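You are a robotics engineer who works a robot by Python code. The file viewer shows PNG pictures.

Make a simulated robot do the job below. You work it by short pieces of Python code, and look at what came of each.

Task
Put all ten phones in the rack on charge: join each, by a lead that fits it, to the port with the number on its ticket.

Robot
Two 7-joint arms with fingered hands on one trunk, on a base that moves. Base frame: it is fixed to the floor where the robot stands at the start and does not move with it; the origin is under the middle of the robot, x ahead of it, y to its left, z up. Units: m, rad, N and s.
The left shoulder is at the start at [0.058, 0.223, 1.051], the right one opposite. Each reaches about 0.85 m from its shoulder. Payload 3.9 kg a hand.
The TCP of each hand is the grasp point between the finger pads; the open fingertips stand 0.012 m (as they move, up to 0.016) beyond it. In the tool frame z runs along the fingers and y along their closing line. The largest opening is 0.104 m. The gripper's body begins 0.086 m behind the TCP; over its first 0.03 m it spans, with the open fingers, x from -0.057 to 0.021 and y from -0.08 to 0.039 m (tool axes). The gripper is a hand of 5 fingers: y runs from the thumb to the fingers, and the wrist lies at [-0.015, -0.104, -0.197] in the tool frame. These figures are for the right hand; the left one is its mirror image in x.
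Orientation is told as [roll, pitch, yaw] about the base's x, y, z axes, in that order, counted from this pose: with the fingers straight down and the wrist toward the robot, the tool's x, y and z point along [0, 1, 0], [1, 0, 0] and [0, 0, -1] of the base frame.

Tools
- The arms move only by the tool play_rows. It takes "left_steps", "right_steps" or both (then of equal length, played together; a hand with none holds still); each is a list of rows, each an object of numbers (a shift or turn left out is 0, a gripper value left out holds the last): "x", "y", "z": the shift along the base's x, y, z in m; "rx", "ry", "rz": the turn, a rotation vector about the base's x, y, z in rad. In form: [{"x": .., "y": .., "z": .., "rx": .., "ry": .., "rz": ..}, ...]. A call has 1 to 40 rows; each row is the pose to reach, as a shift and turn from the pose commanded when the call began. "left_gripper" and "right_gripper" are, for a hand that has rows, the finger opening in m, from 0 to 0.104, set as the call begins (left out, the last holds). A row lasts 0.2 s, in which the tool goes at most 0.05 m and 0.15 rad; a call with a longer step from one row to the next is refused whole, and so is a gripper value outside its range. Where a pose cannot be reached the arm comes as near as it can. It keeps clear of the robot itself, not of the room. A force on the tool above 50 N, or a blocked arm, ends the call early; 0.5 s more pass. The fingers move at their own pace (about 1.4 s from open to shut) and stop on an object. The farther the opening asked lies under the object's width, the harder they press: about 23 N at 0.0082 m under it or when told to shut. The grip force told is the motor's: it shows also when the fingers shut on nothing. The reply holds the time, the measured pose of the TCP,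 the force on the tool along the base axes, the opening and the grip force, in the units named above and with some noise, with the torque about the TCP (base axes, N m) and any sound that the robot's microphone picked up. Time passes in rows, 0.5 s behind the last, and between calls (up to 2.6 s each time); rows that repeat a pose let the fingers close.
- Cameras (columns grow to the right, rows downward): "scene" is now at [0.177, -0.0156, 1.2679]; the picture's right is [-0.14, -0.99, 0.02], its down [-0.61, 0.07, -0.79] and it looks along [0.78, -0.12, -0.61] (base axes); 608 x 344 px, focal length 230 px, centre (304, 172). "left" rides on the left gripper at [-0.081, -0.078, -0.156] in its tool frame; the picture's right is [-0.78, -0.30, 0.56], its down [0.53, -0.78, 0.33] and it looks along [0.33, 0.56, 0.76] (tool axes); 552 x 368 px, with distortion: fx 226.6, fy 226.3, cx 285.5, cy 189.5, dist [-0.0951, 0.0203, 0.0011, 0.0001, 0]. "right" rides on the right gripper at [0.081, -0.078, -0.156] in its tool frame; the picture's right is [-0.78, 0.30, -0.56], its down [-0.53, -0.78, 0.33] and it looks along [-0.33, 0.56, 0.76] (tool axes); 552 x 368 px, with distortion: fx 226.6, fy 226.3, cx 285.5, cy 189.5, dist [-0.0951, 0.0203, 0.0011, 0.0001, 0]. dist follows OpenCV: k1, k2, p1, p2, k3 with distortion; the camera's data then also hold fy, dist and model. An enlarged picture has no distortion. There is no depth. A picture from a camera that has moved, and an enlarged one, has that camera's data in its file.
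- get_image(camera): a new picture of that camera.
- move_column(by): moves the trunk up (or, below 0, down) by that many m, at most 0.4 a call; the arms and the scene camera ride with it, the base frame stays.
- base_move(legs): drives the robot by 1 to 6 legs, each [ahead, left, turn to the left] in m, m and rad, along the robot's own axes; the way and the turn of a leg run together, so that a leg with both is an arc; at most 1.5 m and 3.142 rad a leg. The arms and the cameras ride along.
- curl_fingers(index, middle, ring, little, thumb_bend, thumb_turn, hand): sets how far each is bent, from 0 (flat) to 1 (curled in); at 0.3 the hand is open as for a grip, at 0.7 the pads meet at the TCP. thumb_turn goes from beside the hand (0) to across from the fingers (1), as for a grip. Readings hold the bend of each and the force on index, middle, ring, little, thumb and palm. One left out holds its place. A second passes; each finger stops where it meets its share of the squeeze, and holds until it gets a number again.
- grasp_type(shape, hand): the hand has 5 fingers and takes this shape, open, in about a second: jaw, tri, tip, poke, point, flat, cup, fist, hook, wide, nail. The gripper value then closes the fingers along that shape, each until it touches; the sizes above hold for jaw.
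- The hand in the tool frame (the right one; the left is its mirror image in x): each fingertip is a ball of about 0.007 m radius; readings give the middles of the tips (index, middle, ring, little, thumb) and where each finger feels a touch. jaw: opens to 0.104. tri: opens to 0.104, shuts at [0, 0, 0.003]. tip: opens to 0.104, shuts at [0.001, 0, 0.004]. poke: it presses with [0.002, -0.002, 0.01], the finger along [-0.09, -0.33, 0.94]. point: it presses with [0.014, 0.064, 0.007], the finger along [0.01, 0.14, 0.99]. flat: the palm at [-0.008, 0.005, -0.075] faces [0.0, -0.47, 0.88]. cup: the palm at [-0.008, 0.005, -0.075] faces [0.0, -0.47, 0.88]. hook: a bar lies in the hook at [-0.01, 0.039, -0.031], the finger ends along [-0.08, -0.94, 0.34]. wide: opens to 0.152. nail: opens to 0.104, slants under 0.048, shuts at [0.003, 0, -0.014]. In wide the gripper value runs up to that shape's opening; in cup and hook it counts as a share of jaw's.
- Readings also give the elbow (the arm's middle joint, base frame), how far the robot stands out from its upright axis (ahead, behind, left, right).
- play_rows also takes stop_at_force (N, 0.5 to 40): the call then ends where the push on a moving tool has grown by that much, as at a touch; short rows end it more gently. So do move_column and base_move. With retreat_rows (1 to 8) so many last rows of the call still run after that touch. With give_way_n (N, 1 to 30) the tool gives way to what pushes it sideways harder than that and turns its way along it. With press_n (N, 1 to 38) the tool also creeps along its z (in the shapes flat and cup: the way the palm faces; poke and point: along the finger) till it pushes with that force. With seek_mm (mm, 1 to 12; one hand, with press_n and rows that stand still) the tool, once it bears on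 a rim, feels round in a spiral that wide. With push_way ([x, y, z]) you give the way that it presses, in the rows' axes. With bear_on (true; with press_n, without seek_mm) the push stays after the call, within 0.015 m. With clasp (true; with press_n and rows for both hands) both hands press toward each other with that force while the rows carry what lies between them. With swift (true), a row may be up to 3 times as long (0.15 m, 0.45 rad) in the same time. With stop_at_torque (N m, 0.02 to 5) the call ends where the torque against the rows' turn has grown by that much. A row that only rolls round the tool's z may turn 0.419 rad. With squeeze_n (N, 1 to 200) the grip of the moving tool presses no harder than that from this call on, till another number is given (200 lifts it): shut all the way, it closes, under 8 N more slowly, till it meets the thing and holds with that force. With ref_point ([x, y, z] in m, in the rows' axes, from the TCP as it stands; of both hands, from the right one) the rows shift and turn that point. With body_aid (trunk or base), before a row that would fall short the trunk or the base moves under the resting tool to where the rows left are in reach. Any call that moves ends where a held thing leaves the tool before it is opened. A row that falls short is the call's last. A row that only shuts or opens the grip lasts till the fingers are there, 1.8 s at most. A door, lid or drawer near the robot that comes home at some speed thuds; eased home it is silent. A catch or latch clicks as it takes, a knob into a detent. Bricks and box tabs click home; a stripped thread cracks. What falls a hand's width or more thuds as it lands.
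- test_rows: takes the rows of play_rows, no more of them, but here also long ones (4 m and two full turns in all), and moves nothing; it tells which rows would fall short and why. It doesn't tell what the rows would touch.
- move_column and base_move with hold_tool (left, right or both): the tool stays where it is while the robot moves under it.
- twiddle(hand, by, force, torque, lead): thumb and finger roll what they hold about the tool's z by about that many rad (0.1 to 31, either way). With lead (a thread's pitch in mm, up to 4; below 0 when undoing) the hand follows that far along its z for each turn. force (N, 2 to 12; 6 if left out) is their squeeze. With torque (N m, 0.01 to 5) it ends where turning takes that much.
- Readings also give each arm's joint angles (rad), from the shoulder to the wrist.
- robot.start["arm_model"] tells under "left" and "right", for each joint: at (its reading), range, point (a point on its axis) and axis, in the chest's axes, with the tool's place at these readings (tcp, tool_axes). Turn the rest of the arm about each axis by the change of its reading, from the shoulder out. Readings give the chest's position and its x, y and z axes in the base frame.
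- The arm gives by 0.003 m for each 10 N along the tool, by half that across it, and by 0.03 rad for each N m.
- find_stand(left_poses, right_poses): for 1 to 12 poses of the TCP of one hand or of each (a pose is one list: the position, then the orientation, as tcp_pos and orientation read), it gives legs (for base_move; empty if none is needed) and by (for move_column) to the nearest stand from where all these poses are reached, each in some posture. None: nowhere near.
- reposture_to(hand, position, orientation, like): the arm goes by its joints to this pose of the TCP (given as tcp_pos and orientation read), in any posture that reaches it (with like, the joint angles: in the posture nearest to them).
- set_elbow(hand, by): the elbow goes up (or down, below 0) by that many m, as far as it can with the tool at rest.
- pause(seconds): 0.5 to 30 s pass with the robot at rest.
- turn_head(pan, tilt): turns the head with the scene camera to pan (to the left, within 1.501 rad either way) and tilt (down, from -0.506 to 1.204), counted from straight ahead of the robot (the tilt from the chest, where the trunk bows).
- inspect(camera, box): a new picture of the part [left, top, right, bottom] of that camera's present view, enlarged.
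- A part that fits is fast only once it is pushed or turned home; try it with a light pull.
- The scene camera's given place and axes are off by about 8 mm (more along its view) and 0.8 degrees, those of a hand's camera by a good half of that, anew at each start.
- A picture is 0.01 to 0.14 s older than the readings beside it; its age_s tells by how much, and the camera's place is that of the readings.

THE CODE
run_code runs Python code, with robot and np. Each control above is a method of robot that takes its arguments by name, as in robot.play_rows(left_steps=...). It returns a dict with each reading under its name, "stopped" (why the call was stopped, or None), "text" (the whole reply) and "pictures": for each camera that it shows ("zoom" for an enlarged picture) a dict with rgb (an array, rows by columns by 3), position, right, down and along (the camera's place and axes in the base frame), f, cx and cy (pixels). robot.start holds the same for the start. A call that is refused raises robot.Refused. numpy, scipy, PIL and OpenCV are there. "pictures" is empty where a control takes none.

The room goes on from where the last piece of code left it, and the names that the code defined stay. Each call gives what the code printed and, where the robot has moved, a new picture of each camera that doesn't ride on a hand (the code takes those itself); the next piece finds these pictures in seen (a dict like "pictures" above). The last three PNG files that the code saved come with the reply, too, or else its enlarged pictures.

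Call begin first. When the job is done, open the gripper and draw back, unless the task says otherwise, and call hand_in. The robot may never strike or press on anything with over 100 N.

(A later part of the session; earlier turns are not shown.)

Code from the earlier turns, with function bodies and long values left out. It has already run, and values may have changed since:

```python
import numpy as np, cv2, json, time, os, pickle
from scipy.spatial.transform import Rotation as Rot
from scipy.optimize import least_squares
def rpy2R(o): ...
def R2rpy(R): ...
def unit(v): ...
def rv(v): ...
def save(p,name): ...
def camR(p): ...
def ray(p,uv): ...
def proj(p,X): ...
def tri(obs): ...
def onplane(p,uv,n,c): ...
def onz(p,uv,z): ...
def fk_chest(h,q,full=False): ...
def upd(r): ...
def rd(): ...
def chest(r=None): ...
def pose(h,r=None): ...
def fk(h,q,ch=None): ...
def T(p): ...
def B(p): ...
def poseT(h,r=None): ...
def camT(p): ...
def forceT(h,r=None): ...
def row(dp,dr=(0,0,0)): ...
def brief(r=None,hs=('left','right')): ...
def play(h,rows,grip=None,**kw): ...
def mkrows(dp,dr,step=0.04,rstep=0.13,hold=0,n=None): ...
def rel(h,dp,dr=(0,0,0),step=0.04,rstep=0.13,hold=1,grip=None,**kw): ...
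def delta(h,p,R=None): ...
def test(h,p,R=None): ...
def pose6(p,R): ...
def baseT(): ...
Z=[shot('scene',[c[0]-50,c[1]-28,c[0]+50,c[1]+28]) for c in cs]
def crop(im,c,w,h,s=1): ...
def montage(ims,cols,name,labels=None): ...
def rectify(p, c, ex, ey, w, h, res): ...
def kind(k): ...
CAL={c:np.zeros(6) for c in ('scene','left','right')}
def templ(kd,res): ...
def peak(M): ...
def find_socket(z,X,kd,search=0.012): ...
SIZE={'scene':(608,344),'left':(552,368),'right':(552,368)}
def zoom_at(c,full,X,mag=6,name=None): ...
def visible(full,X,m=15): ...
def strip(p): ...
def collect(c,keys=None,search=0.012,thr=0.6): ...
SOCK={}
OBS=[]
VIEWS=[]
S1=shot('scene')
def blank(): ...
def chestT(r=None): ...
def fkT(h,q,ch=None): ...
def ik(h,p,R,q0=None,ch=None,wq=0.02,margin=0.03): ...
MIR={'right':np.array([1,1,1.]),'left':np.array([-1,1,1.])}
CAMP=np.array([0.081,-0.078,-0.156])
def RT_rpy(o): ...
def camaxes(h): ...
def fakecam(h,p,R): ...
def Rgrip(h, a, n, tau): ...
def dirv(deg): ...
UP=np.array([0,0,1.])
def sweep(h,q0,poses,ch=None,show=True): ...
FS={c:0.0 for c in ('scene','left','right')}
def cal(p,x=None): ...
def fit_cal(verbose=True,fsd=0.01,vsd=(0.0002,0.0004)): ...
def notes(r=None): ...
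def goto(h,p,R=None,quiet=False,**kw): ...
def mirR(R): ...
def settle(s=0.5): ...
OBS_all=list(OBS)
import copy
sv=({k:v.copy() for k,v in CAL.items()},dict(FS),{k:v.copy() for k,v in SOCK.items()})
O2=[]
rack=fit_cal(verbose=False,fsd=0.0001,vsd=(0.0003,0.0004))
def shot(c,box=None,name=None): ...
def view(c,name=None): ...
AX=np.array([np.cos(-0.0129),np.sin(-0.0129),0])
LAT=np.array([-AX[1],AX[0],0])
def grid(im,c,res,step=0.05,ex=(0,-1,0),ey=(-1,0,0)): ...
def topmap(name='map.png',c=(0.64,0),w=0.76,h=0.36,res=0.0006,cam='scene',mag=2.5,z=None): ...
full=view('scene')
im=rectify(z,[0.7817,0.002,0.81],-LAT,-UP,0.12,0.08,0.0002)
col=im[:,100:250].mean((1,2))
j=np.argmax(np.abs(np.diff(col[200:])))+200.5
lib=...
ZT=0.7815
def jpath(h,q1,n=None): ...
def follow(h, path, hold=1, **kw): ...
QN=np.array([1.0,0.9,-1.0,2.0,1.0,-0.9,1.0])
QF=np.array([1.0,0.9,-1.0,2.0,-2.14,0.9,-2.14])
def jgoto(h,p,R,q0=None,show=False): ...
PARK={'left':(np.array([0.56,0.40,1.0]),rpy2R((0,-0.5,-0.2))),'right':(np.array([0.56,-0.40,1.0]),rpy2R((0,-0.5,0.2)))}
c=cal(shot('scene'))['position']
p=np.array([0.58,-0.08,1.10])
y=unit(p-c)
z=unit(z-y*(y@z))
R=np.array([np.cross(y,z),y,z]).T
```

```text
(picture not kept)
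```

```python
jgoto('right',p,R,QF); play('right',[{}]*4,grip=0.012); brief(hs=['right']); print(rd()['right_fingertips'], rd()['stands out'])
def toolview(h,cam,plane='xz',name=None,mag=3,res=0.0002,off=0.0,w=0.16,hh=0.14):
    p,R=poseT(h); full=view(cam); c=p+R@[-0.01 if h=='right' else 0.01,off,-0.045] if plane=='xz' else p+R@[off,0,-0.045]
    z=zoom_at(cam,full,c,mag); ex=R[:,0] if plane=='xz' else R[:,1]
    im=rectify(z,c,ex,R[:,2],w,hh,res).copy(); H,W=im.shape[:2]; o=(c-p)@R; ox=o[0] if plane=='xz' else o[1]
    for a in np.arange(-0.1,0.101,0.01):
        for b in np.arange(-0.12,0.03,0.01):
            x=int(round(W//2+(a-ox)/res)); y=int(round(H//2+(b-o[2])/res)); big=abs(a)<1e-6 and abs(b)<1e-6
            cv2.drawMarker(im,(x,y),(255,0,255) if not big else (255,0,0),cv2.MARKER_CROSS,15 if big else 4,1)
    if name: save(im,name)
    return im
toolview('right','scene',name='a.png',mag=2.2);
```

```text
follow right err [0.1 0.3 2.7] [-0.001  0.002 -0.   ] right joints allow a turn about the tool's z of: [5.061, -3.491]
right p [ 0.5801 -0.0805  1.0978] rpy [ 1.179  0.516 -0.288] F [-0.4 -0.1  0.5] gap 0.0125 grip 0.1 q [2.328, 1.086, -1.702, 2.175, -1.459, 0.815, -0.925]
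[[0.0042, 0.0137, -0.0142], [-0.0092, -0.0039, -0.0464], [-0.025, -0.0069, -0.0553], [-0.0364, -0.0078, -0.0615], [0.0024, -0.0138, -0.0147]] [0.511, 0.424, 0.607, 0.57]
at 94 s; pictures: scene, a.png
```

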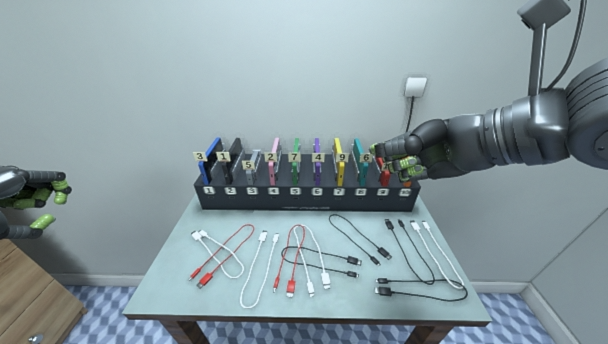

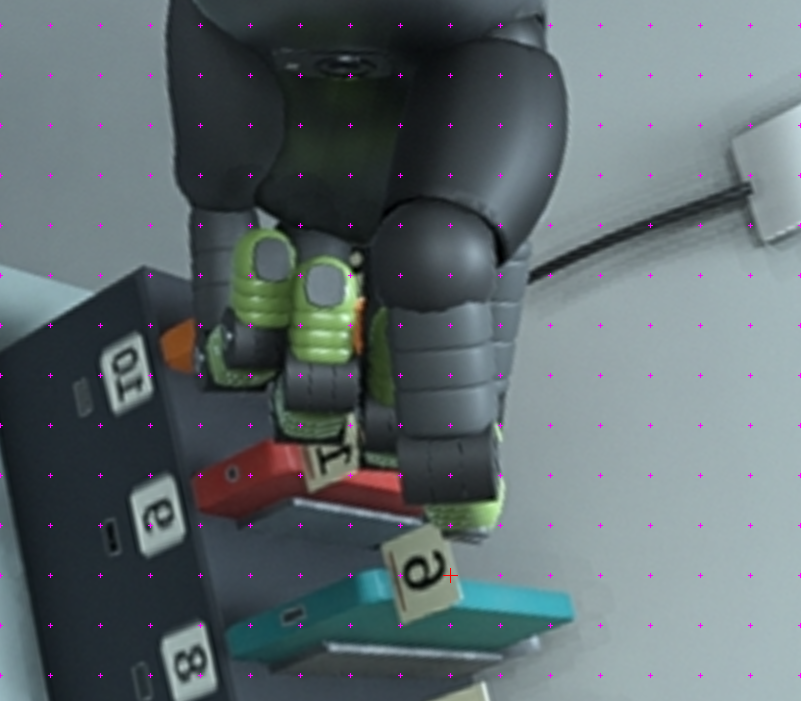

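```python
p,R=poseT('right'); R2=R@rv([0,0,-np.pi/2]); print(test('right',p,R2)[:150])
goto('right',p,R2); settle(); 
a=toolview('right','scene','yz',mag=2.2)
full=view('scene'); p,R=poseT('right'); z=zoom_at('scene',full,p+R@[0,0,-0.014],6)
b=rectify(z,p+R@[0.003,0,-0.014],R[:,1],R[:,2],0.08,0.05,0.0001).copy(); 
for yy in np.arange(-0.04,0.041,0.005):
    for zz in np.arange(-0.035,0.011,0.005): cv2.drawMarker(b,(int(round(b.shape[1]//2+yy/0.0001)),int(round(b.shape[0]//2+(zz+0.014)/0.0001))),(255,0,255),cv2.MARKER_CROSS,15 if abs(yy)+abs(zz)<1e-6 else 4,1)
save(a,'a.png'); save(b,'b.png'); print(rd()['right_fingertips'])
zz=zoom_at('scene',full,[0.779,0.06,0.93],4); save(rectify(zz,[0.7785,0.062,0.93],-LAT,-UP,0.2,0.14,0.00025),'c.png')
```

```text
every row is in reach
right fingertips at the last pose, as now bent (base frame): [[0.549, -0.218, 1.115], [0.539, -0.255, 1.106], [0.547, -0.269, 1.
goto right err [-1.3  0.2 -0.7] [ 0.004  0.001 -0.001] right joints allow a turn about the tool's z of: [6.283, -1.92]
[[0.0042, 0.0137, -0.0142], [-0.0092, -0.0039, -0.0464], [-0.025, -0.0069, -0.0553], [-0.0364, -0.0078, -0.0615], [0.0024, -0.0138, -0.0147]]
at 99 s; pictures: scene, a.png, b.png, c.png
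```

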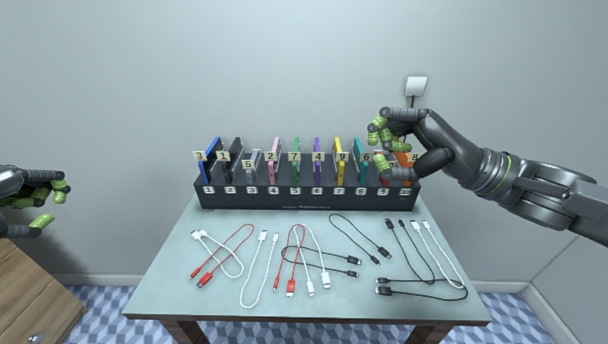

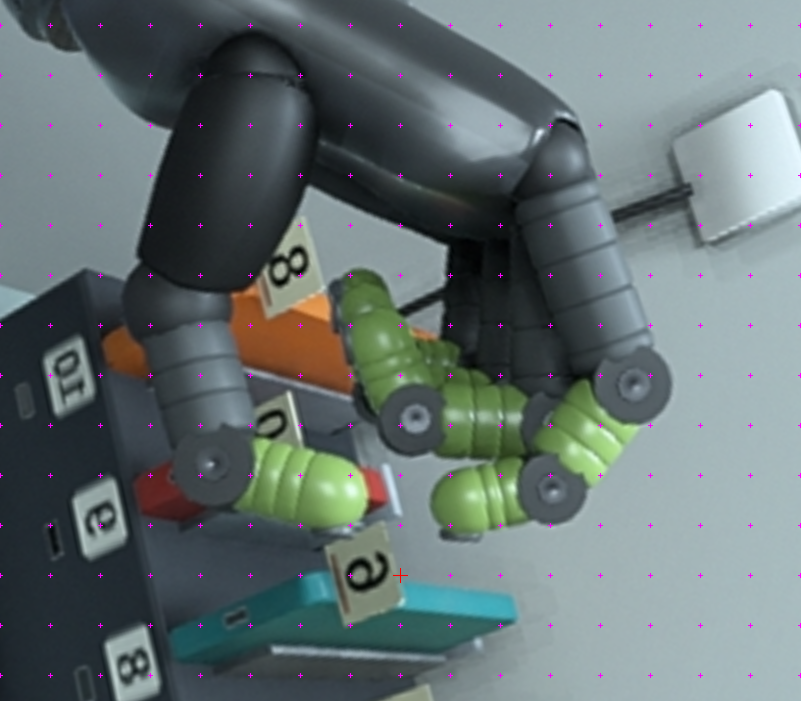

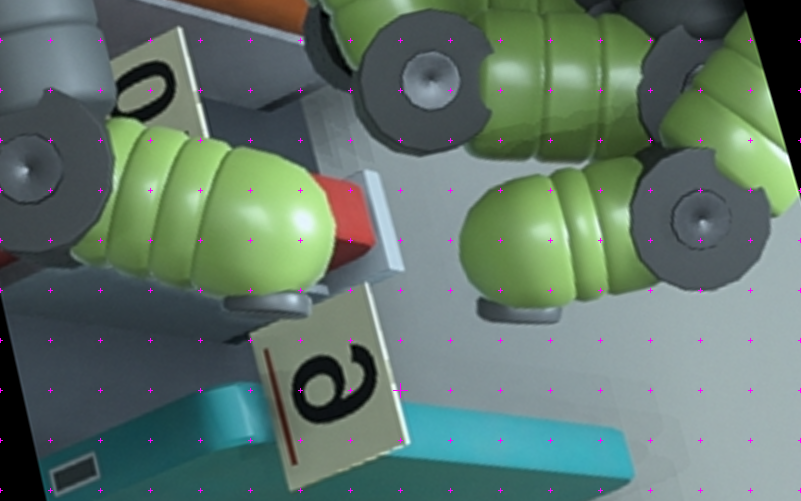

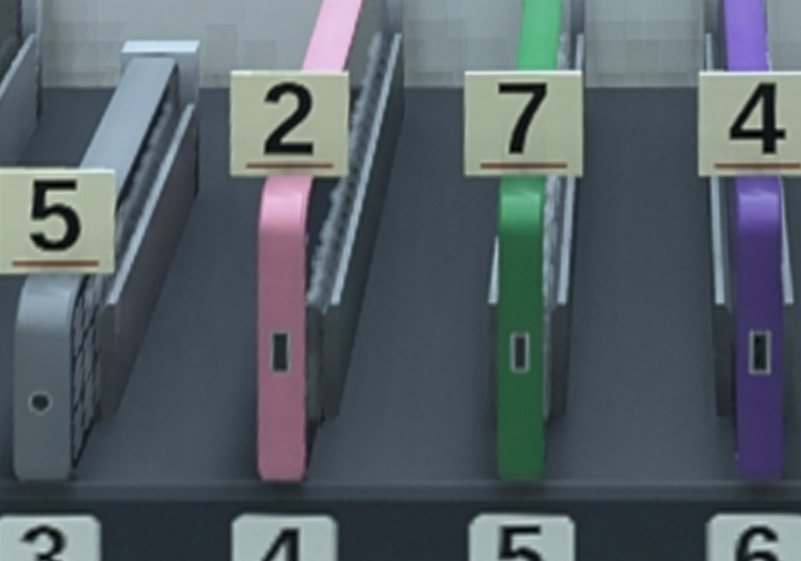

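```python
PARK={'left':(np.array([0.60,0.33,1.03]),rpy2R((0,-0.4,-0.3))),'right':(np.array([0.60,-0.33,1.03]),rpy2R((0,-0.4,0.3)))}
jgoto('right',*PARK['right'],QF); jgoto('left',*PARK['left'],QN)
upd(robot.move_column(by=0.08)); print(chestT(), rd()['trunk travel left (down, up)']); brief()
ims=[];V=[]
for pan,tilt in [(0,1.2),(1.3,0.6),(-1.3,0.6)]:
    upd(robot.turn_head(pan=pan,tilt=tilt)); V.append(view('scene')); ims.append(V[-1]['rgb'])
upd(robot.turn_head(pan=0,tilt=0.65))
montage(ims,2,'a.png'); print(rd()['stands out'])
```

```text
follow right err [0.4 0.4 0.2] [0.001 0.002 0.003] right joints allow a turn about the tool's z of: [5.934, -0.175]
follow left err [ 0.9 -2.  -2.1] [ 0.001 -0.001  0.002] left joints allow a turn about the tool's z of: [3.316, -2.443]
(array([0.1118, 0.0006, 1.1381]), array([[ 0.9975, -0.002 ,  0.0713],
       [ 0.002 ,  1.    ,  0.0002],
       [-0.0713,  0.    ,  0.9975]])) [-0.256, 0.136]
left p [0.6002 0.3327 1.1118] rpy [ 0.    -0.4   -0.305] F [-0.2 -0.2  0.8] gap 0.0164 grip 0.1 q [1.033, 1.389, -0.478, 2.066, 1.372, -1.058, 0.358]
right p [ 0.6    -0.3305  1.1103] rpy [ 0.001 -0.401  0.296] F [0.1 0.  0.8] gap 0.0125 grip 0.0 q [1.367, 1.461, -0.867, 2.073, -1.742, 0.97, -2.752]
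[0.52, 0.393, 0.616, 0.616]
at 114 s; pictures: scene, a.png
```

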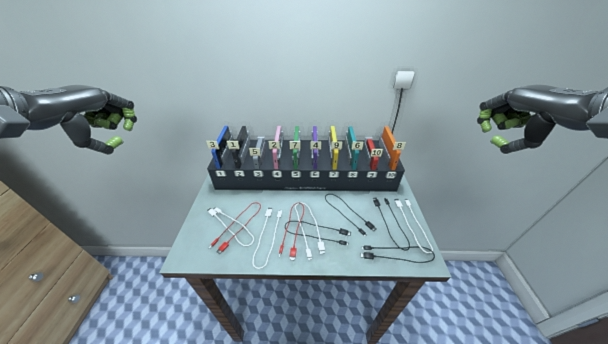

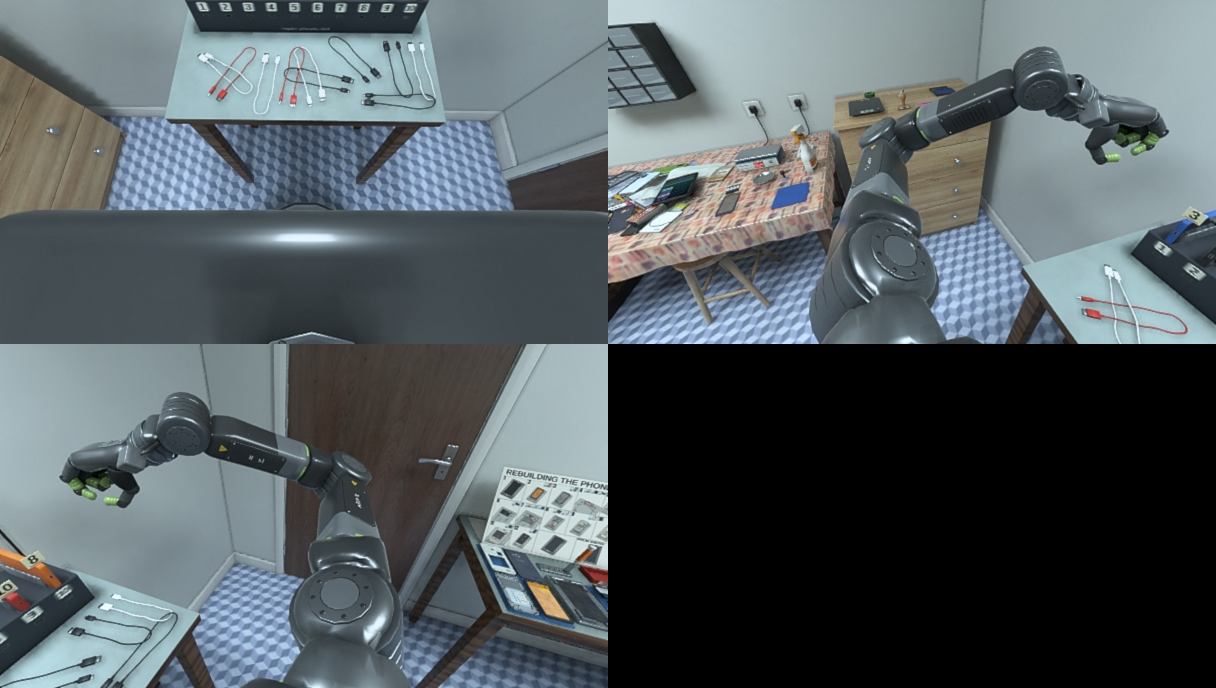

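```python
print('legs',onz(V[0],(252,183),0),onz(V[0],(359,185),0),'dresser',onz(V[0],(126,133),0),onz(V[0],(105,205),0),'rwall',onz(V[0],(490,122),0),onz(V[0],(508,205),0))
print('left',onz(V[1],(975-608,222),0),onz(V[1],(835-608,265),0),onz(V[1],(770-608,306),0))
print('right',onz(V[2],(235,566-344),0),onz(V[2],(410,617-344),0),onz(V[2],(425,690-344),0))
print('base front',onz(V[0],(306,203),0.2),onz(V[0],(306,203),0.3), baseT())
tau=np.radians(20)
def chat(db=(0,0,0),ch=None):
    c,C=ch or chestT(); b=baseT(); Rz=rv([0,0,db[2]]); o=np.r_[b[:2],0]
    return o+Rz@(c-o)+[db[0],db[1],0],Rz@C
for db in [(0,0,0),(0.05,0,0),(0.05,-0.15,0),(0.05,-0.15,0.3),(0.05,0,-0.3)]:
    print(db); sweep('left',QN,[(f'pick{d}',[0.69,0.114,0.785],Rgrip('left',dirv(d),UP,tau)) for d in (-60,-30,-7)]+[('port',[0.77,0.09,0.825],Rgrip('left',dirv(0),UP,tau))],chat(db))
blank()
```

```text
legs [0.5289 0.3149 0.    ] [ 0.5186 -0.3096  0.    ] dresser [0.8504 1.1302 0.    ] [0.3972 1.1455 0.    ] rwall [ 0.9304 -1.1638  0.    ] [ 0.4047 -1.1433  0.    ]
left [0.8497 1.1464 0.    ] [-0.1892  1.1041  0.    ] [-0.5595  0.9478  0.    ]
right [ 0.9213 -1.1177  0.    ] [-0.3434 -1.1008  0.    ] [-0.3813 -0.7002  0.    ]
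base front [ 0.3796 -0.0006  0.2   ] [ 0.3632 -0.0003  0.3   ] [ 0.1155 -0.0009  0.0045]
(0, 0, 0)
pick-60 [ 0.91  0.52 -1.1   1.66  0.32 -1.32  1.65] err 0.000 0.00 elbow [0.37 0.37 0.95]
pick-30 [ 0.91  0.31 -1.08  1.54  0.14 -1.72  2.04] err 0.000 0.00 elbow [0.39 0.31 0.93]
pick-7 [ 0.94  0.13 -1.02  1.32  0.06 -1.93  2.29] err 0.000 0.00 elbow [0.4  0.25 0.93]
port [ 1.2  -0.13 -0.97  0.7   0.09 -1.76  2.28] err 0.000 0.00 elbow [0.44 0.16 1.01]
(0.05, 0, 0)
pick-60 [ 0.83  0.58 -1.1   1.86  0.27 -1.41  1.71] err 0.000 0.00 elbow [0.4  0.39 0.94]
pick-30 [ 0.82  0.36 -1.07  1.74  0.09 -1.83  2.07] err 0.000 0.00 elbow [0.42 0.32 0.91]
pick-7 [ 0.6  -0.04 -0.63  1.54 -0.49 -1.98  1.94] err 0.000 0.00 elbow [0.38 0.2  0.86]
port [ 0.9  -0.2  -0.55  1.08 -0.48 -1.92  2.04] err 0.000 0.00 elbow [0.44 0.15 0.93]
(0.05, -0.15, 0)
pick-60 [ 0.74  0.96 -0.97  1.88  0.46 -1.11  1.57] err 0.000 0.00 elbow [0.33 0.33 0.98]
pick-30 [ 0.74  0.75 -0.95  1.87  0.25 -1.6   2.  ] err 0.000 0.00 elbow [0.36 0.29 0.95]
pick-7 [ 0.77  0.57 -0.92  1.74  0.16 -1.91  2.24] err 0.000 0.00 elbow [0.39 0.24 0.93]
port [ 1.    0.35 -0.92  1.36  0.15 -1.92  2.21] err 0.000 0.00 elbow [0.46 0.17 0.96]
(0.05, -0.15, 0.3)
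pick-60 [ 0.95  0.55 -1.11  1.61  0.5  -1.1   1.35] err 0.000 0.00 elbow [0.3  0.29 0.96]
pick-30 [ 0.91  0.38 -1.09  1.59  0.2  -1.51  1.83] err 0.000 0.00 elbow [0.33 0.24 0.93]
pick-7 [ 0.92  0.21 -1.06  1.44  0.09 -1.78  2.1 ] err 0.000 0.00 elbow [0.35 0.2  0.93]
port [ 1.14 -0.07 -1.02  0.93  0.1  -1.71  2.11] err 0.000 0.00 elbow [0.42 0.12 0.99]
(0.05, 0, -0.3)
pick-60 [ 0.64  0.95 -0.97  2.1   0.28 -1.45  1.94] err 0.000 0.00 elbow [0.45 0.42 0.97]
pick-30 [ 0.67  0.7  -0.94  1.99  0.17 -1.93  2.26] err 0.000 0.00 elbow [0.47 0.35 0.93]
pick-7 [ 1.2   0.68 -1.55  1.82  0.72 -1.98  2.97] err 0.001 0.01 elbow [0.55 0.32 1.02]
port [ 1.32  0.52 -1.49  1.46  0.78 -1.98  2.85] err 0.000 0.00 elbow [0.57 0.26 1.04]
at 114 s; pictures: x.png
```

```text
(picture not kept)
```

```python
lib=r'''
def base_to(u,v,a=0.0,**kw):
    b=baseT(); d=rv([0,0,-b[2]])@np.array([u-b[0],v-b[1],0]); da=a-b[2]
    if abs(da)<0.02: legs=[[float(d[0]),float(d[1]),float(da)]]
    else: legs=[[float(d[0]),float(d[1]),0.0],[0.0,0.0,float(da)]] if np.linalg.norm(d)>0.005 else [[0.0,0.0,float(da)]]
    r=upd(robot.base_move(legs=legs,**kw)); n=notes()
    if r.get('stopped'): print('base',r['stopped'],n)
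    return r
PIN=np.array([0.003,0,-0.014])
def tcp_for(h,X,R): return np.array(X)-R@(PIN*MIR[h])
def pinch(h):
    p,R=poseT(h); return p+R@(PIN*MIR[h])
def chat(db=(0,0,0),ch=None):
    c,C=ch or chestT(); b=baseT(); Rz=rv([0,0,db[2]]); o=np.r_[b[:2],0]
    return o+Rz@(c-o)+[db[0],db[1],0],Rz@C
def notes(r=None):
    r=r or rd(); out=[]
    for l in r['text'].split('\n'):
        k=l.split(':')[0]
        if 'joints allow a turn' in k: continue
        if k not in r or k in('stopped',) or not any(k.startswith(x) for x in('left_','right_','time_s','trunk','robot x','stands','chest','head')): out.append(l)
    return ' | '.join(out)
'''
open('lib10.py','w').write(lib); exec(lib)
base_to(0.17,-0.08); print(baseT())
R=Rgrip('left',dirv(-7),UP,tau); X=np.array([0.685,0.114,ZT+0.07])
jgoto('left',tcp_for('left',X,R)+[-0.03,0,0.05],R,None,show=True)
jgoto('left',tcp_for('left',X,R)+[-0.03,0,0.05],R); goto('left',tcp_for('left',X,R),R,grip=0.028); settle(); brief()
fl=view('left'); fs=view('scene'); P=[0.69,0.114,ZT+0.004]
zl=zoom_at('left',fl,P,4); zs=zoom_at('scene',fs,P,6)
montage([fl['rgb'],zl['rgb'],zs['rgb']],2,'a.png');
```

```text
[ 0.1708 -0.0828  0.0045]
[ 1.5396  0.5894 -1.6746  1.9465  0.924  -1.9771  2.8606] min z 0.8835210210454394 max u 0.658247779219319
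left p [0.687  0.1133 0.8374] rpy [-0.348 -0.001  1.448] F [ 0.7  0.4 -0.2] gap 0.028 grip 0.0 q [1.428, 0.555, -1.676, 1.794, 0.794, -1.881, 2.798]
right p [ 0.6528 -0.4129  1.1088] rpy [ 0.002 -0.399  0.292] F [0.2 0.3 0.1] gap 0.0125 grip 0.1 q [1.332, 1.459, -0.838, 2.075, -1.749, 0.97, -2.752]
at 123 s; pictures: scene, a.png
```

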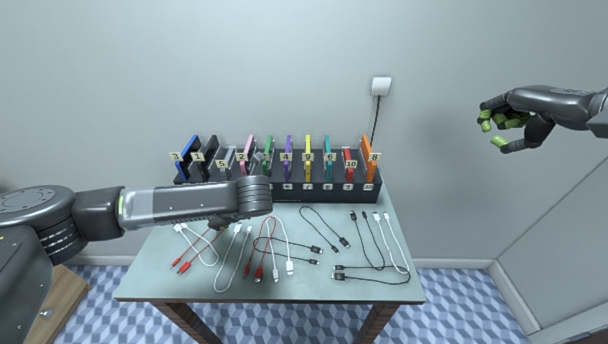

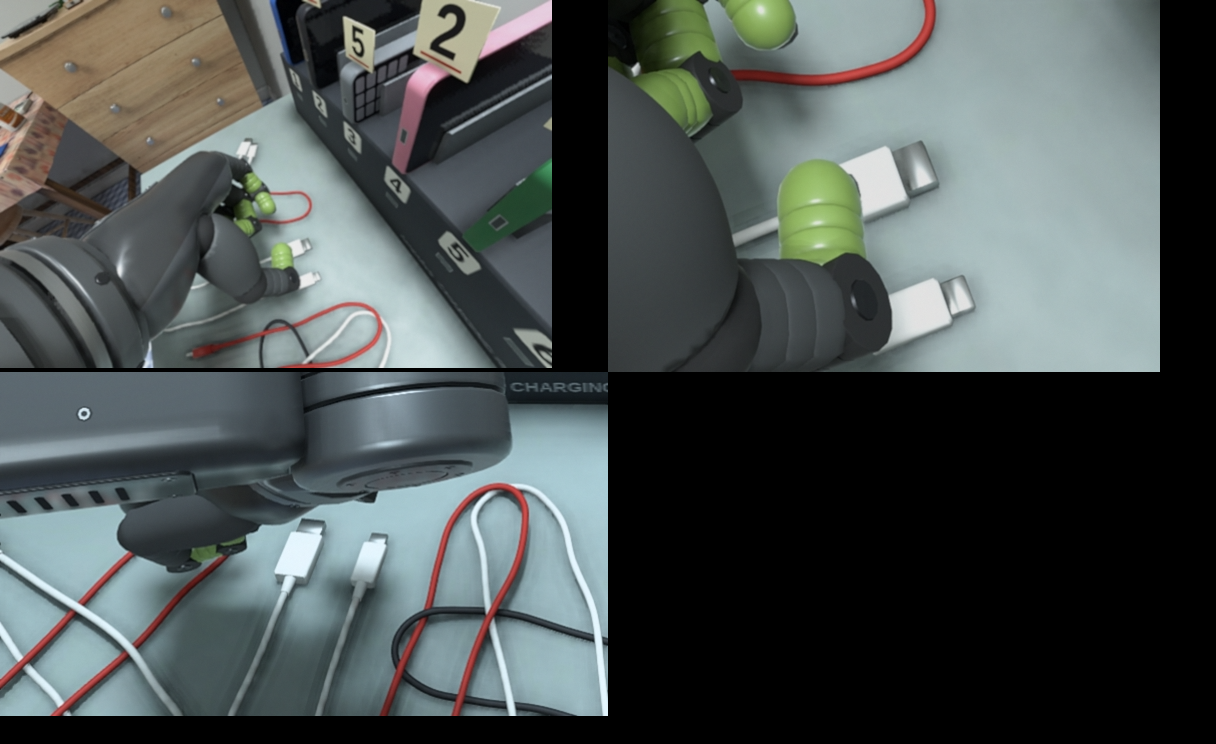

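```python
lib=r'''
# body L,W,T, bevel, metal L,W,T
DIM={'A':[0.024,0.016,0.008,0.001,0.011,0.012,0.0045],'C':[0.020,0.011,0.0065,0.001,0.007,0.0083,0.0026],'M':[0.019,0.0105,0.0065,0.001,0.006,0.0069,0.002],'B':[0.020,0.008,0.007,0.0012,0.009,0.0035,0.0035]}
def rbox(x0,x1,w,t,r):
    D=[np.array([a,b,c]) for a in(0,.7,1) for b in(0,.7,1) for c in(0,.7,1) if a+b+c>0]; D=np.unique(np.round([d/np.linalg.norm(d) for d in D],3),axis=0)
    P=[]
    for sx in(-1,1):
        for sy in(-1,1):
            for sz in(-1,1):
                c=np.array([(x1-r) if sx>0 else (x0+r),sy*(w/2-r),sz*(t/2-r)]); P.append(c+r*D*[sx,sy,sz])
    return np.vstack(P)
def cyl(x0,x1,r0,r1=None,n=16):
    r1=r0 if r1 is None else r1; a=np.arange(n)*2*np.pi/n
    return np.vstack([np.c_[np.full(n,x),r*np.cos(a),r*np.sin(a)] for x,r in((x0,r0),(x1,r1))])
def parts(kd,d=None):
    L,W,Tk,r,l,w,t=DIM[kd] if d is None else d
    return [rbox(-L,0,W,Tk,r), cyl(0,l,w/2) if kd=='B' else rbox(0,l,w,t,0.0002), cyl(-L-0.02,-L,0.002,0.003)]
def samples(z,kd,o,R,d=None,ds=0.0008):
    Ps=parts(kd,d); cam=(z['position']-o)@R; L=(DIM[kd] if d is None else d)[0]
    hulls=[]
    for P in Ps:
        uv=proj(z,o+P@R.T); idx=cv2.convexHull(uv.astype(np.float32),returnPoints=False).ravel(); hulls.append((idx,uv[idx]))
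    out=[]
    for k in(0,1):
        idx,uv=hulls[k]; c=uv.mean(0)
        for i in range(len(idx)):
            a,b=idx[i],idx[(i+1)%len(idx)]; l=np.linalg.norm(Ps[k][a]-Ps[k][b]); e=uv[(i+1)%len(idx)]-uv[i]
            if l<0.0012 or np.linalg.norm(e)<3: continue
            n=np.array([e[1],-e[0]])/np.linalg.norm(e); n=n if n@(uv[i]-c)>0 else -n; m=max(1,int(l/ds))
            for s in(np.arange(m)+.5)/m:
                x=uv[i]+s*e; ok=True
                for j in range(3):
                    if j==k: continue
                    ins=cv2.pointPolygonTest(hulls[j][1].astype(np.float32),(float(x[0]),float(x[1])),True)>-1.5
                    front=(j==1 and cam[0]>0) or (j==0 and cam[0]<=0) or j==2
                    if ins and (front or (k==0 and j==1 and False)): ok=False
                if ok: out.append((k,a,b,s,n))
    return out
def bil(im,uv): return cv2.remap(im,(uv[...,0]-.5).astype(np.float32),(uv[...,1]-.5).astype(np.float32),cv2.INTER_LINEAR,borderMode=cv2.BORDER_REPLICATE)
def prep(z):
    if 'lab' not in z:
        im=z['rgb'].astype(np.float32); z['lab']=cv2.GaussianBlur(np.sqrt(im+8)*16,(0,0),1.0)
        g=(im[...,1]>im[...,2]*1.35+8)&(im[...,1]>im[...,0]*1.02); z['green']=cv2.dilate(cv2.morphologyEx(g.astype(np.uint8),cv2.MORPH_OPEN,np.ones((3,3),np.uint8)),np.ones((9,9),np.uint8))
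    return z
def fit_plug(views,kd,o,R,sig=(0.003,0.003,0.003,0.15,0.15,0.15),ranges=(0.0025,0.0016,0.001,0.0006,0.0005),fitdim=False,occl=None):
    o0=np.array(o,float);R0_=np.array(R); x=np.zeros(6+(7 if fitdim else 0)); d0=np.array(DIM[kd]); sig=np.r_[sig,[0.002,0.002,0.001,0.0003,0.002,0.001,0.0005] if fitdim else []]
    get=lambda x:(o0+R0_@x[:3],R0_@rv(x[3:6]),d0+x[6:] if fitdim else d0)
    for rg in ranges:
        o,R,d=get(x); M=[]
        for z in views:
            prep(z); S=samples(z,kd,o,R,d); Ps=parts(kd,d)
            if not S: continue
            k,a,b,s=[np.array([t[i] for t in S]) for i in range(4)]; n=np.array([t[4] for t in S])
            off=np.r_[0,len(Ps[0])][k]; a=a+off;b=b+off; PP=np.vstack(Ps[:2]); X=PP[a]*(1-s[:,None])+PP[b]*s[:,None]
            uv=proj(z,o+X@R.T); ppm=z['f']/((o-z['position'])@z['along']); rp=max(2.5,rg*ppm); t=np.arange(-np.ceil(rp)-1,np.ceil(rp)+1.1,0.5)
            tg=np.c_[-n[:,1],n[:,0]]; prof=sum(bil(z['lab'],uv[:,None]+t[None,:,None]*n[:,None]+j*tg[:,None]) for j in(-1.5,0,1.5))/3
            g=np.linalg.norm(prof[:,2:]-prof[:,:-2],axis=2); tt=t[1:-1]
            pk=np.zeros_like(g,bool); pk[:,1:-1]=(g[:,1:-1]>=g[:,:-2])&(g[:,1:-1]>g[:,2:])
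            sc=np.where(pk,np.minimum(g,14)*np.exp(-0.5*(tt/rp*1.2)**2)+0.05*g,0); j=sc.argmax(1); ii=np.arange(len(j)); gm=g[ii,j]
            H,W=z['green'].shape; q=np.clip(uv.astype(int),0,[W-1,H-1])
            ok=(sc[ii,j]>0)&(gm>2.5)&(z['green'][q[:,1],q[:,0]]==0)&(uv[:,0]>3)&(uv[:,0]<W-3)&(uv[:,1]>3)&(uv[:,1]<H-3)
            if occl is not None: ok&=~occl(z,o+X@R.T)
            jj=np.clip(j,1,g.shape[1]-2); den=g[ii,jj-1]-2*g[ii,jj]+g[ii,jj+1]; dt=tt[j]+0.25*(g[ii,jj-1]-g[ii,jj+1])/np.where(den<0,den,-1)
            tgt=uv+dt[:,None]*n; M.append((z,a[ok],b[ok],s[ok],n[ok],tgt[ok],np.minimum(gm[ok]/10,1)**.5,ppm))
        def f(x):
            o,R,d=get(x); PP=np.vstack(parts(kd,d)[:2]) if fitdim else PP0; E=[]
            for z,a,b,s,n,tgt,w,ppm in M:
                if len(a)==0: continue
                X=PP[a]*(1-s[:,None])+PP[b]*s[:,None]; e=((proj(z,o+X@R.T)-tgt)*n).sum(1)/max(1.0,rg*ppm/4)
                E.append(np.sign(e)*np.sqrt(np.log1p(e**2))*w*0.7)
            return np.concatenate(E+[x/sig])
        PP0=np.vstack(parts(kd,d0)[:2])
        sol=least_squares(f,x,x_scale=sig/10,max_nfev=20); x=sol.x
    o,R,d=get(x); sd=np.sqrt(np.diag(np.linalg.inv(sol.jac.T@sol.jac))); PP=np.vstack(parts(kd,d)[:2]); inl=[]
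    for z,a,b,s,n,tgt,w,ppm in M:
        if len(a)==0: inl.append((0,0)); continue
        e=((proj(z,o+(PP[a]*(1-s[:,None])+PP[b]*s[:,None])@R.T)-tgt)*n).sum(1); inl.append((int((abs(e)<1.2).sum()),len(e)))
    return dict(o=o,R=R,d=d,x=x,sd=sd,inl=inl,kd=kd,cost=sol.cost)
def overlay(z,F,size=0.056,px=420,extra=None,draw=True):
    o,R,kd=F['o'],F['R'],F['kd']; d=F.get('d',DIM[kd]); c=proj(z,o+R@[-0.005,0,0]); ppm=z['f']/((o-z['position'])@z['along']); s=px/(size*ppm)
    A=np.array([[s,0,px/2-0.5-s*(c[0]-.5)],[0,s,px*0.4-0.5-s*(c[1]-.5)]]); im=cv2.warpAffine(z['rgb'],A,(px,int(px*.8)),flags=cv2.INTER_CUBIC)
    tr=lambda X:tuple((((proj(z,X)-c)*s+[px/2-.5,px*.4-.5])*16).round().astype(int).tolist())
    if draw:
        PP=parts(kd,d)
        for k,a,b,t,n in samples(z,kd,o,R,d,ds=0.001): cv2.circle(im,tr(o+R@(PP[k][a]*(1-t)+PP[k][b]*t)),14,(255,0,255) if k==0 else (255,140,0),-1,cv2.LINE_AA,4)
    for X in (extra if extra is not None else []): cv2.circle(im,tr(np.array(X)),20,(255,255,0),-1,cv2.LINE_AA,4)
    return im
def Rflat(deg):
    a=dirv(deg); return np.array([a,np.cross(UP,a),UP]).T
def ypr(R): return np.degrees(Rot.from_matrix(R).as_euler('ZYX')).round(1)
def on_table(views,kd,uv,deg,**kw):
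    return fit_plug(views,kd,[uv[0],uv[1],ZT+DIM[kd][2]/2],Rflat(deg),sig=kw.pop('sig',(0.004,0.004,0.0004,0.02,0.02,0.15)),**kw)
'''
open('lib11.py','w').write(lib); exec(lib)
Zc=[cal(z) for z in Z]
def init2(z,p_front,p_back,kd):
    a=onz(z,p_front,ZT+DIM[kd][2]);b=onz(z,p_back,ZT+DIM[kd][2]); return a[:2],np.degrees(np.arctan2(*(a-b)[1::-1]))
tests=[('A',2,(243,462-344),(213,530-344)),('C',2,(378,480-344),(353,541-344)),('A',3,(986-608,580-344),(1007-608,463-344)),('B',3,(819-608,540-344),(850-608,433-344)),('A',4,(397,150),(373,43)),('C',4,(228,247),(206,138)),('A',5,(970-608,113),(858-608,85)),('M',5,(965-608,243),(864-608,226)),('M',6,(281,574-344),(208,520-344)),('M',9,(843-608,108),(947-608,110))]
ims=[];FT=[]
for kd,i,a,b in tests:
    uv,deg=init2(Zc[i],a,b,kd); vs=[Zc[i]]+([zs,zl] if i==2 else [])
    F=on_table(vs,kd,uv,deg,fitdim=True,ranges=(0.002,0.0012,0.0008,0.0006,0.0005)); FT.append(F); print(kd,i,F['o'],ypr(F['R']),(F['d']*1000).round(1),F['inl']); ims.append(overlay(Zc[i],F,px=400))
ims+=[overlay(zl,FT[0],px=400),overlay(zl,FT[1],px=400)]
montage(ims,4,'a.png');
```

```text
A 2 [0.6944 0.1124 0.7848] [-7.1 -0.4  0.2] [23.1 15.8  8.3  0.8  9.1 12.1  4.4] [(104, 122), (115, 125), (49, 91)]
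C 2 [0.6898 0.0789 0.7839] [-6.9 -0.6 -0.1] [20.8 11.3  7.1  0.9  6.7  8.2  2.4] [(78, 87), (80, 84), (49, 85)]
A 3 [0.5425 0.0356 0.7855] [173.1  -0.2   0.6] [23.5 15.7  8.4  1.  11.3 11.2  4.6] [(119, 131)]
B 3 [0.5511 0.0674 0.785 ] [171.3   0.1   0. ] [20.3  8.7  7.2  1.2  9.   2.4  3.5] [(80, 82)]
A 4 [ 0.5597 -0.041   0.7855] [-173.    -0.     0.4] [23.6 16.2  8.1  1.  11.5 12.4  4.5] [(113, 129)]
C 4 [ 0.5415 -0.0091  0.7848] [-168.1   -0.     0.3] [21.6 10.8  6.5  1.   6.8  7.6  2.6] [(88, 97)]
A 5 [ 0.6121 -0.1165  0.7855] [-109.2    0.5    0.1] [23.6 15.9  9.1  1.   9.  13.8  4.9] [(125, 135)]
M 5 [ 0.5812 -0.1087  0.7848] [-102.7    0.2   -0. ] [19.9 10.3  6.5  1.   5.5  6.4  1.8] [(80, 83)]
M 6 [ 0.6091 -0.164   0.7848] [-142.     0.3   -0. ] [20.  10.8  6.8  1.   5.2  6.4  1.9] [(74, 79)]
M 9 [ 0.5685 -0.1534  0.7848] [88.9  0.5  0.1] [20.  10.7  6.1  1.2  6.5  6.5  1.5] [(75, 82)]
at 123 s; pictures: a.png
```

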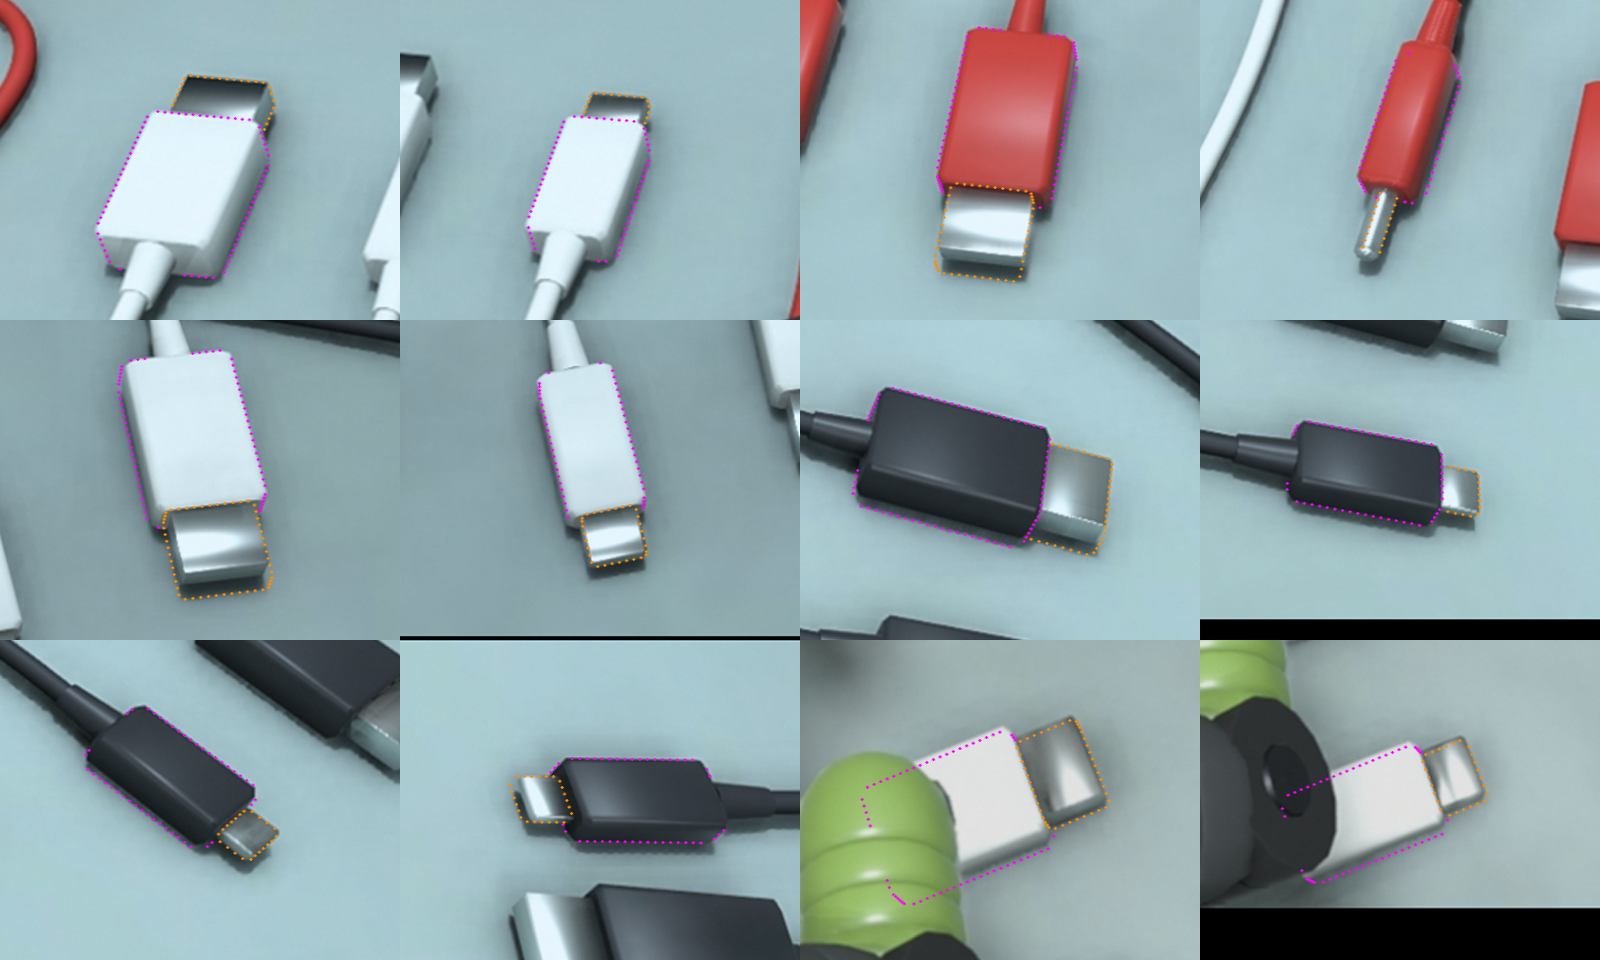

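```python
DIM.update({'A':[0.0233,0.0158,0.008,0.001,0.009,0.012,0.0045],'C':[0.021,0.0112,0.0065,0.001,0.0067,0.0083,0.0025],'M':[0.020,0.0105,0.0063,0.001,0.0055,0.0068,0.0018],'B':[0.020,0.008,0.007,0.0012,0.009,0.0035,0.0035]})
F=on_table([zs,zl],'A',[0.6944,0.1124],-7); print(F['o'],ypr(F['R']))
rel('left',[-0.02,0,0.03]); upd(robot.grasp_type(shape='tip',hand='left')); play('left',[{}]*7,grip=0.022); print(rd()['left_fingertips'],rd()['left_finger_gap'])
Ro=Rgrip('right',dirv(0),[0,-1,0],np.radians(0)); cp=np.array([0.73,-0.23,0.98]); po_=cp-Ro@CAMP; print(po_)
jgoto('right',po_,Ro,None,show=True); print(test('right',po_,Ro)[:200]); 
jgoto('right',po_+[-0.03,-0.03,0.05],Ro); goto('right',po_,Ro); settle(); brief()
fr=view('right'); z=zoom_at('right',fr,pinch('left'),3)
montage([fr['rgb'],z['rgb']],2,'a.png');
```

```text
[0.6944 0.1125 0.7852] [-7.5 -0.3 -0.1]
[[0.0008, 0.0177, 0.004], [0.0077, -0.0033, -0.0463], [0.0246, -0.0071, -0.055], [0.0357, -0.0082, -0.0609], [-0.0001, -0.019, 0.0027]] 0.0214
[ 0.649 -0.074  0.902]
[ 1.0976  0.6899 -1.2175  1.6764 -1.3064  0.9164 -0.8949] min z 0.9006810245346764 max u 0.6743888958503731
every row is in reach
right fingertips at the last pose, as now bent (base frame): [[0.616, -0.23, 0.89], [0.596, -0.26, 0.907], [0.579, -0.264, 0.91], [0.567, -0.267, 0.911], [0.615, -0.231, 0.917]]
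left p [0.6664 0.114  0.8663] rpy [-0.348  0.     1.448] F [-0.8  0.2 -0.7] gap 0.0214 grip 0.0 q [1.459, 0.59, -1.63, 1.913, 0.841, -1.976, 2.822]
right p [ 0.6489 -0.0734  0.9016] rpy [ 1.386  1.567 -0.188] F [ 0.7 -0.5 -0.1] gap 0.0125 grip 0.2 q [1.056, 0.682, -1.155, 1.693, -1.356, 0.948, -0.871]
at 135 s; pictures: scene, a.png
```

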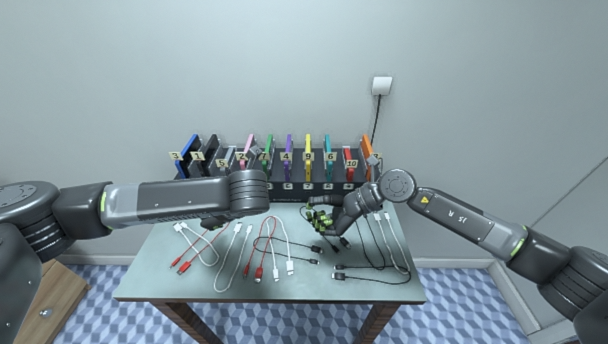

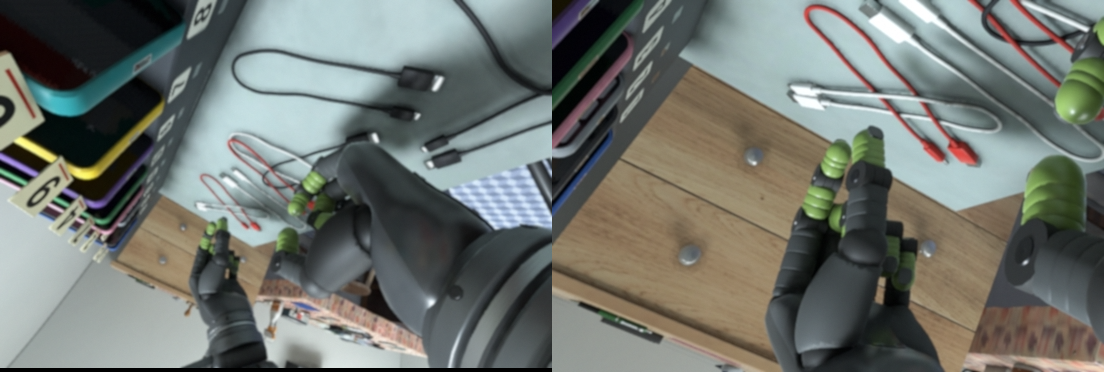

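```python
lib=r'''
PINS={'nail':np.array([0.003,0,-0.014]),'tip':np.array([0.0,-0.0005,0.0035])}
def pin(h): return PINS[rd()[h+'_shape']]*MIR[h]
def tcp_for(h,X,R): return np.array(X)-R@pin(h)
def pinch(h):
    p,R=poseT(h); return p+R@pin(h)
def tips(h):
    p,R=poseT(h); t=np.array(rd()[h+'_fingertips']); return p+R@t[0],p+R@t[4]
def upright(z,X,size=0.08,px=500,up=UP):
    # a virtual upright camera aimed at X
    d=unit(np.array(X)-z['position']); ex=unit(np.cross(d,up)); ey=np.cross(d,ex)
    return rectify(z,X,ex,ey,size,size*0.75,size/px)
def look(c,X,size=0.08,px=500,up=UP,full=None):
    full=full or view(c); dist=np.linalg.norm(np.array(X)-full['position']); cs=unit(np.array(X)-full['position'])@full['along']
    mag=float(np.clip(SIZE[c][1]/(size*1.1/dist*full['f']/cs**1.3),1,6)); z=zoom_at(c,full,X,mag); return upright(z,X,size,px,up),z
def hs(h):
    r=rd(); a,b=tips(h); print(h,'pinch',pinch(h),'tips z %.1f %.1f'%((a[2]-ZT)*1000,(b[2]-ZT)*1000),'F',forceT(h).round(1),'meanF',T(r[h+'_mean force']).round(2) if h+'_mean force' in r else None,'gap',r[h+'_finger_gap'],'grip',r[h+'_grip_force'],'ff',r[h+'_finger forces'],notes())
'''
open('lib12.py','w').write(lib); exec(lib)
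tau=np.radians(30); h='left'
R=Rgrip(h,F['R'][:,0]*[1,1,0],UP,tau); X=F['o']+F['R'][:,0]*-0.014; X[2]=ZT+0.03
goto(h,tcp_for(h,X,R),R); X[2]=ZT+0.018; goto(h,tcp_for(h,X,R),R,hold=2); hs(h); brief(hs=[h])
X[2]=ZT+0.004; goto(h,tcp_for(h,X,R),R,step=0.002,hold=0,stop_at_force=2,quiet=True); hs(h); print(rd()['text'])
montage([look('left',F['o'],0.07,up=AX)[0],look('right',F['o'],0.09)[0]],2,'a.png');
```

```text
left pinch [0.6824 0.1136 0.7995] tips z 17.2 18.7 F [-0.6  0.2 -0.3] meanF [ 0.01  0.22 -0.16] gap 0.0214 grip 0.0 ff [0.0, 0.0, 0.0, 0.0, 0.1, 0.1] 
left p [0.6807 0.1143 0.8025] rpy [-0.522 -0.002  1.438] F [-0.6  0.2 -0.3] gap 0.0214 grip 0.0 q [1.333, 0.585, -1.747, 1.873, 0.571, -1.826, 2.971]
left pinch [0.6803 0.1146 0.7894] tips z 7.0 8.7 F [0.4 0.1 0.7] meanF None gap 0.0217 grip 0.0 ff [0.1, 0.0, 0.0, 0.0, 0.9, 0.0] stopped in row 8 (left hand): the force on the tool changed by as much as was asked; the commanded pose now lies on the row's line, as far along as the tool got
time_s: 139.3
left_tcp_pos: [0.6873, -0.0386, 0.7924]
left_orientation: [-0.525, 0.002, 1.211]
left_contact_force: [0.4, 0.0, 0.7]
left_torque: [-0.04, -0.04, 0.01]
left_finger_gap: 0.0217
left_grip_force: 0.0
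left_shape: tip
left_bend: [0.61, 0.93, 0.95, 0.96, 0.62, 1.0]
left_finger forces: [0.1, 0.0, 0.0, 0.0, 0.9, 0.0]
left_fingertips: [[0.0008, 0.0177, 0.004], [0.0077, -0.0033, -0.0463], [0.0246, -0.0071, -0.055], [0.0357, -0.0082, -0.0609], [-0.0001, -0.019, 0.0027]]
left_touch: [-, -, -, -, [0.0044, -0.0208, 0.0117]]
left_joint angles: [1.325, 0.583, -1.768, 1.864, 0.56, -1.806, 2.988]
left_elbow: [0.5312, 0.1951, 1.045]
right_tcp_pos: [0.6164, -0.2161, 0.9015]
right_orientation: [1.376, 1.566, -0.424]
right_contact_force: [0.0, -0.4, 1.0]
right_torque: [0.0, -0.01, 0.0]
right_finger_gap: 0.0125
right_grip_force: 0.2
right_shape: nail
right_bend: [0.74, 0.93, 0.95, 0.96, 0.5, 1.0]
right_finger forces: [0.0, 0.0, 0.0, 0.0, 0.0, 0.0]
right_fingertips: [[0.0042, 0.0137, -0.0142], [-0.0092, -0.0039, -0.0464], [-0.025, -0.0069, -0.0553], [-0.0364, -0.0078, -0.0615], [0.0024, -0.0138, -0.0147]]
right_joint angles: [1.054, 0.681, -1.155, 1.688, -1.356, 0.946, -0.874]
right_elbow: [0.3065, -0.5774, 0.9941]
left joints allow a turn about the tool's z of: [2.618, -0.349]
trunk travel left (down, up): [-0.253, 0.138]
robot x, y, heading: [0.148, -0.1187, -0.22]
stands out: [0.519, 0.392, 0.454, 0.492]
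chest position: [0.1439, -0.1138, 1.139]
chest axes: [[0.9718, -0.2249, -0.0713], [0.2255, 0.9742, 0.0002], [0.0694, -0.0162, 0.9975]]
head pan, tilt: [-0.002, 0.648]
stopped in row 8 (left hand): the force on the tool changed by as much as was asked; the commanded pose now lies on the row's line, as far along as the tool got
at 139 s; pictures: scene, a.png
```

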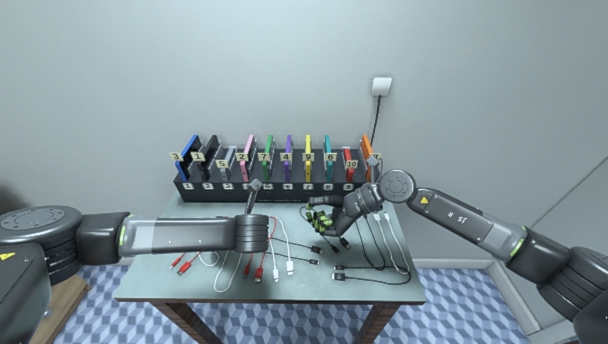

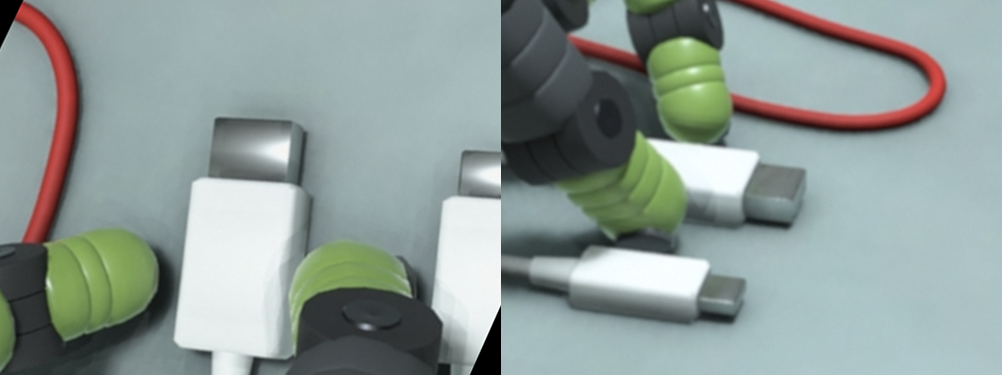

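```python
play(h,[{}]*6,grip=0.0,squeeze_n=5); hs(h); print(rd()['left_fingertips'],rd().get('left_touch'))
ims=[look('left',F['o'],0.07,up=AX)[0],look('right',F['o'],0.07)[0]]
play(h,[{}]*4,grip=0.0,squeeze_n=15); hs(h); print(rd()['left_fingertips'],rd().get('left_touch'))
ims+=[look('left',F['o'],0.07,up=AX)[0],look('right',F['o'],0.07)[0]]
montage(ims,2,'a.png');
```

```text
left pinch [0.6801 0.1147 0.7896] tips z 7.4 8.6 F [-0.2  0.5  0.8] meanF [-0.22 -0.16  1.37] gap 0.0108 grip 2.9 ff [3.4, 0.1, 0.0, 0.1, 3.1, 0.0] 
[[-0.0001, 0.0134, 0.0043], [0.008, -0.0044, -0.0529], [0.0247, -0.007, -0.0596], [0.0357, -0.0079, -0.0661], [-0.0007, -0.0141, 0.0033]] [[0.0, 0.0081, 0.0056], None, None, None, [0.0014, -0.0078, 0.0054]]
left pinch [0.68   0.1147 0.7897] tips z 8.0 9.2 F [1.5 0.  2.3] meanF [-0.22 -0.16  1.76] gap 0.0116 grip 4.5 ff [4.8, 0.0, 0.0, 0.1, 5.0, 0.0] 
[[-0.001, 0.0122, 0.0043], [0.0087, -0.0023, -0.057], [0.0249, -0.005, -0.0658], [0.0372, -0.0061, -0.0688], [-0.0012, -0.0128, 0.003]] [[-0.0006, 0.0079, 0.0058], None, None, None, [0.0011, -0.0077, 0.0049]]
at 142 s; pictures: scene, a.png
```

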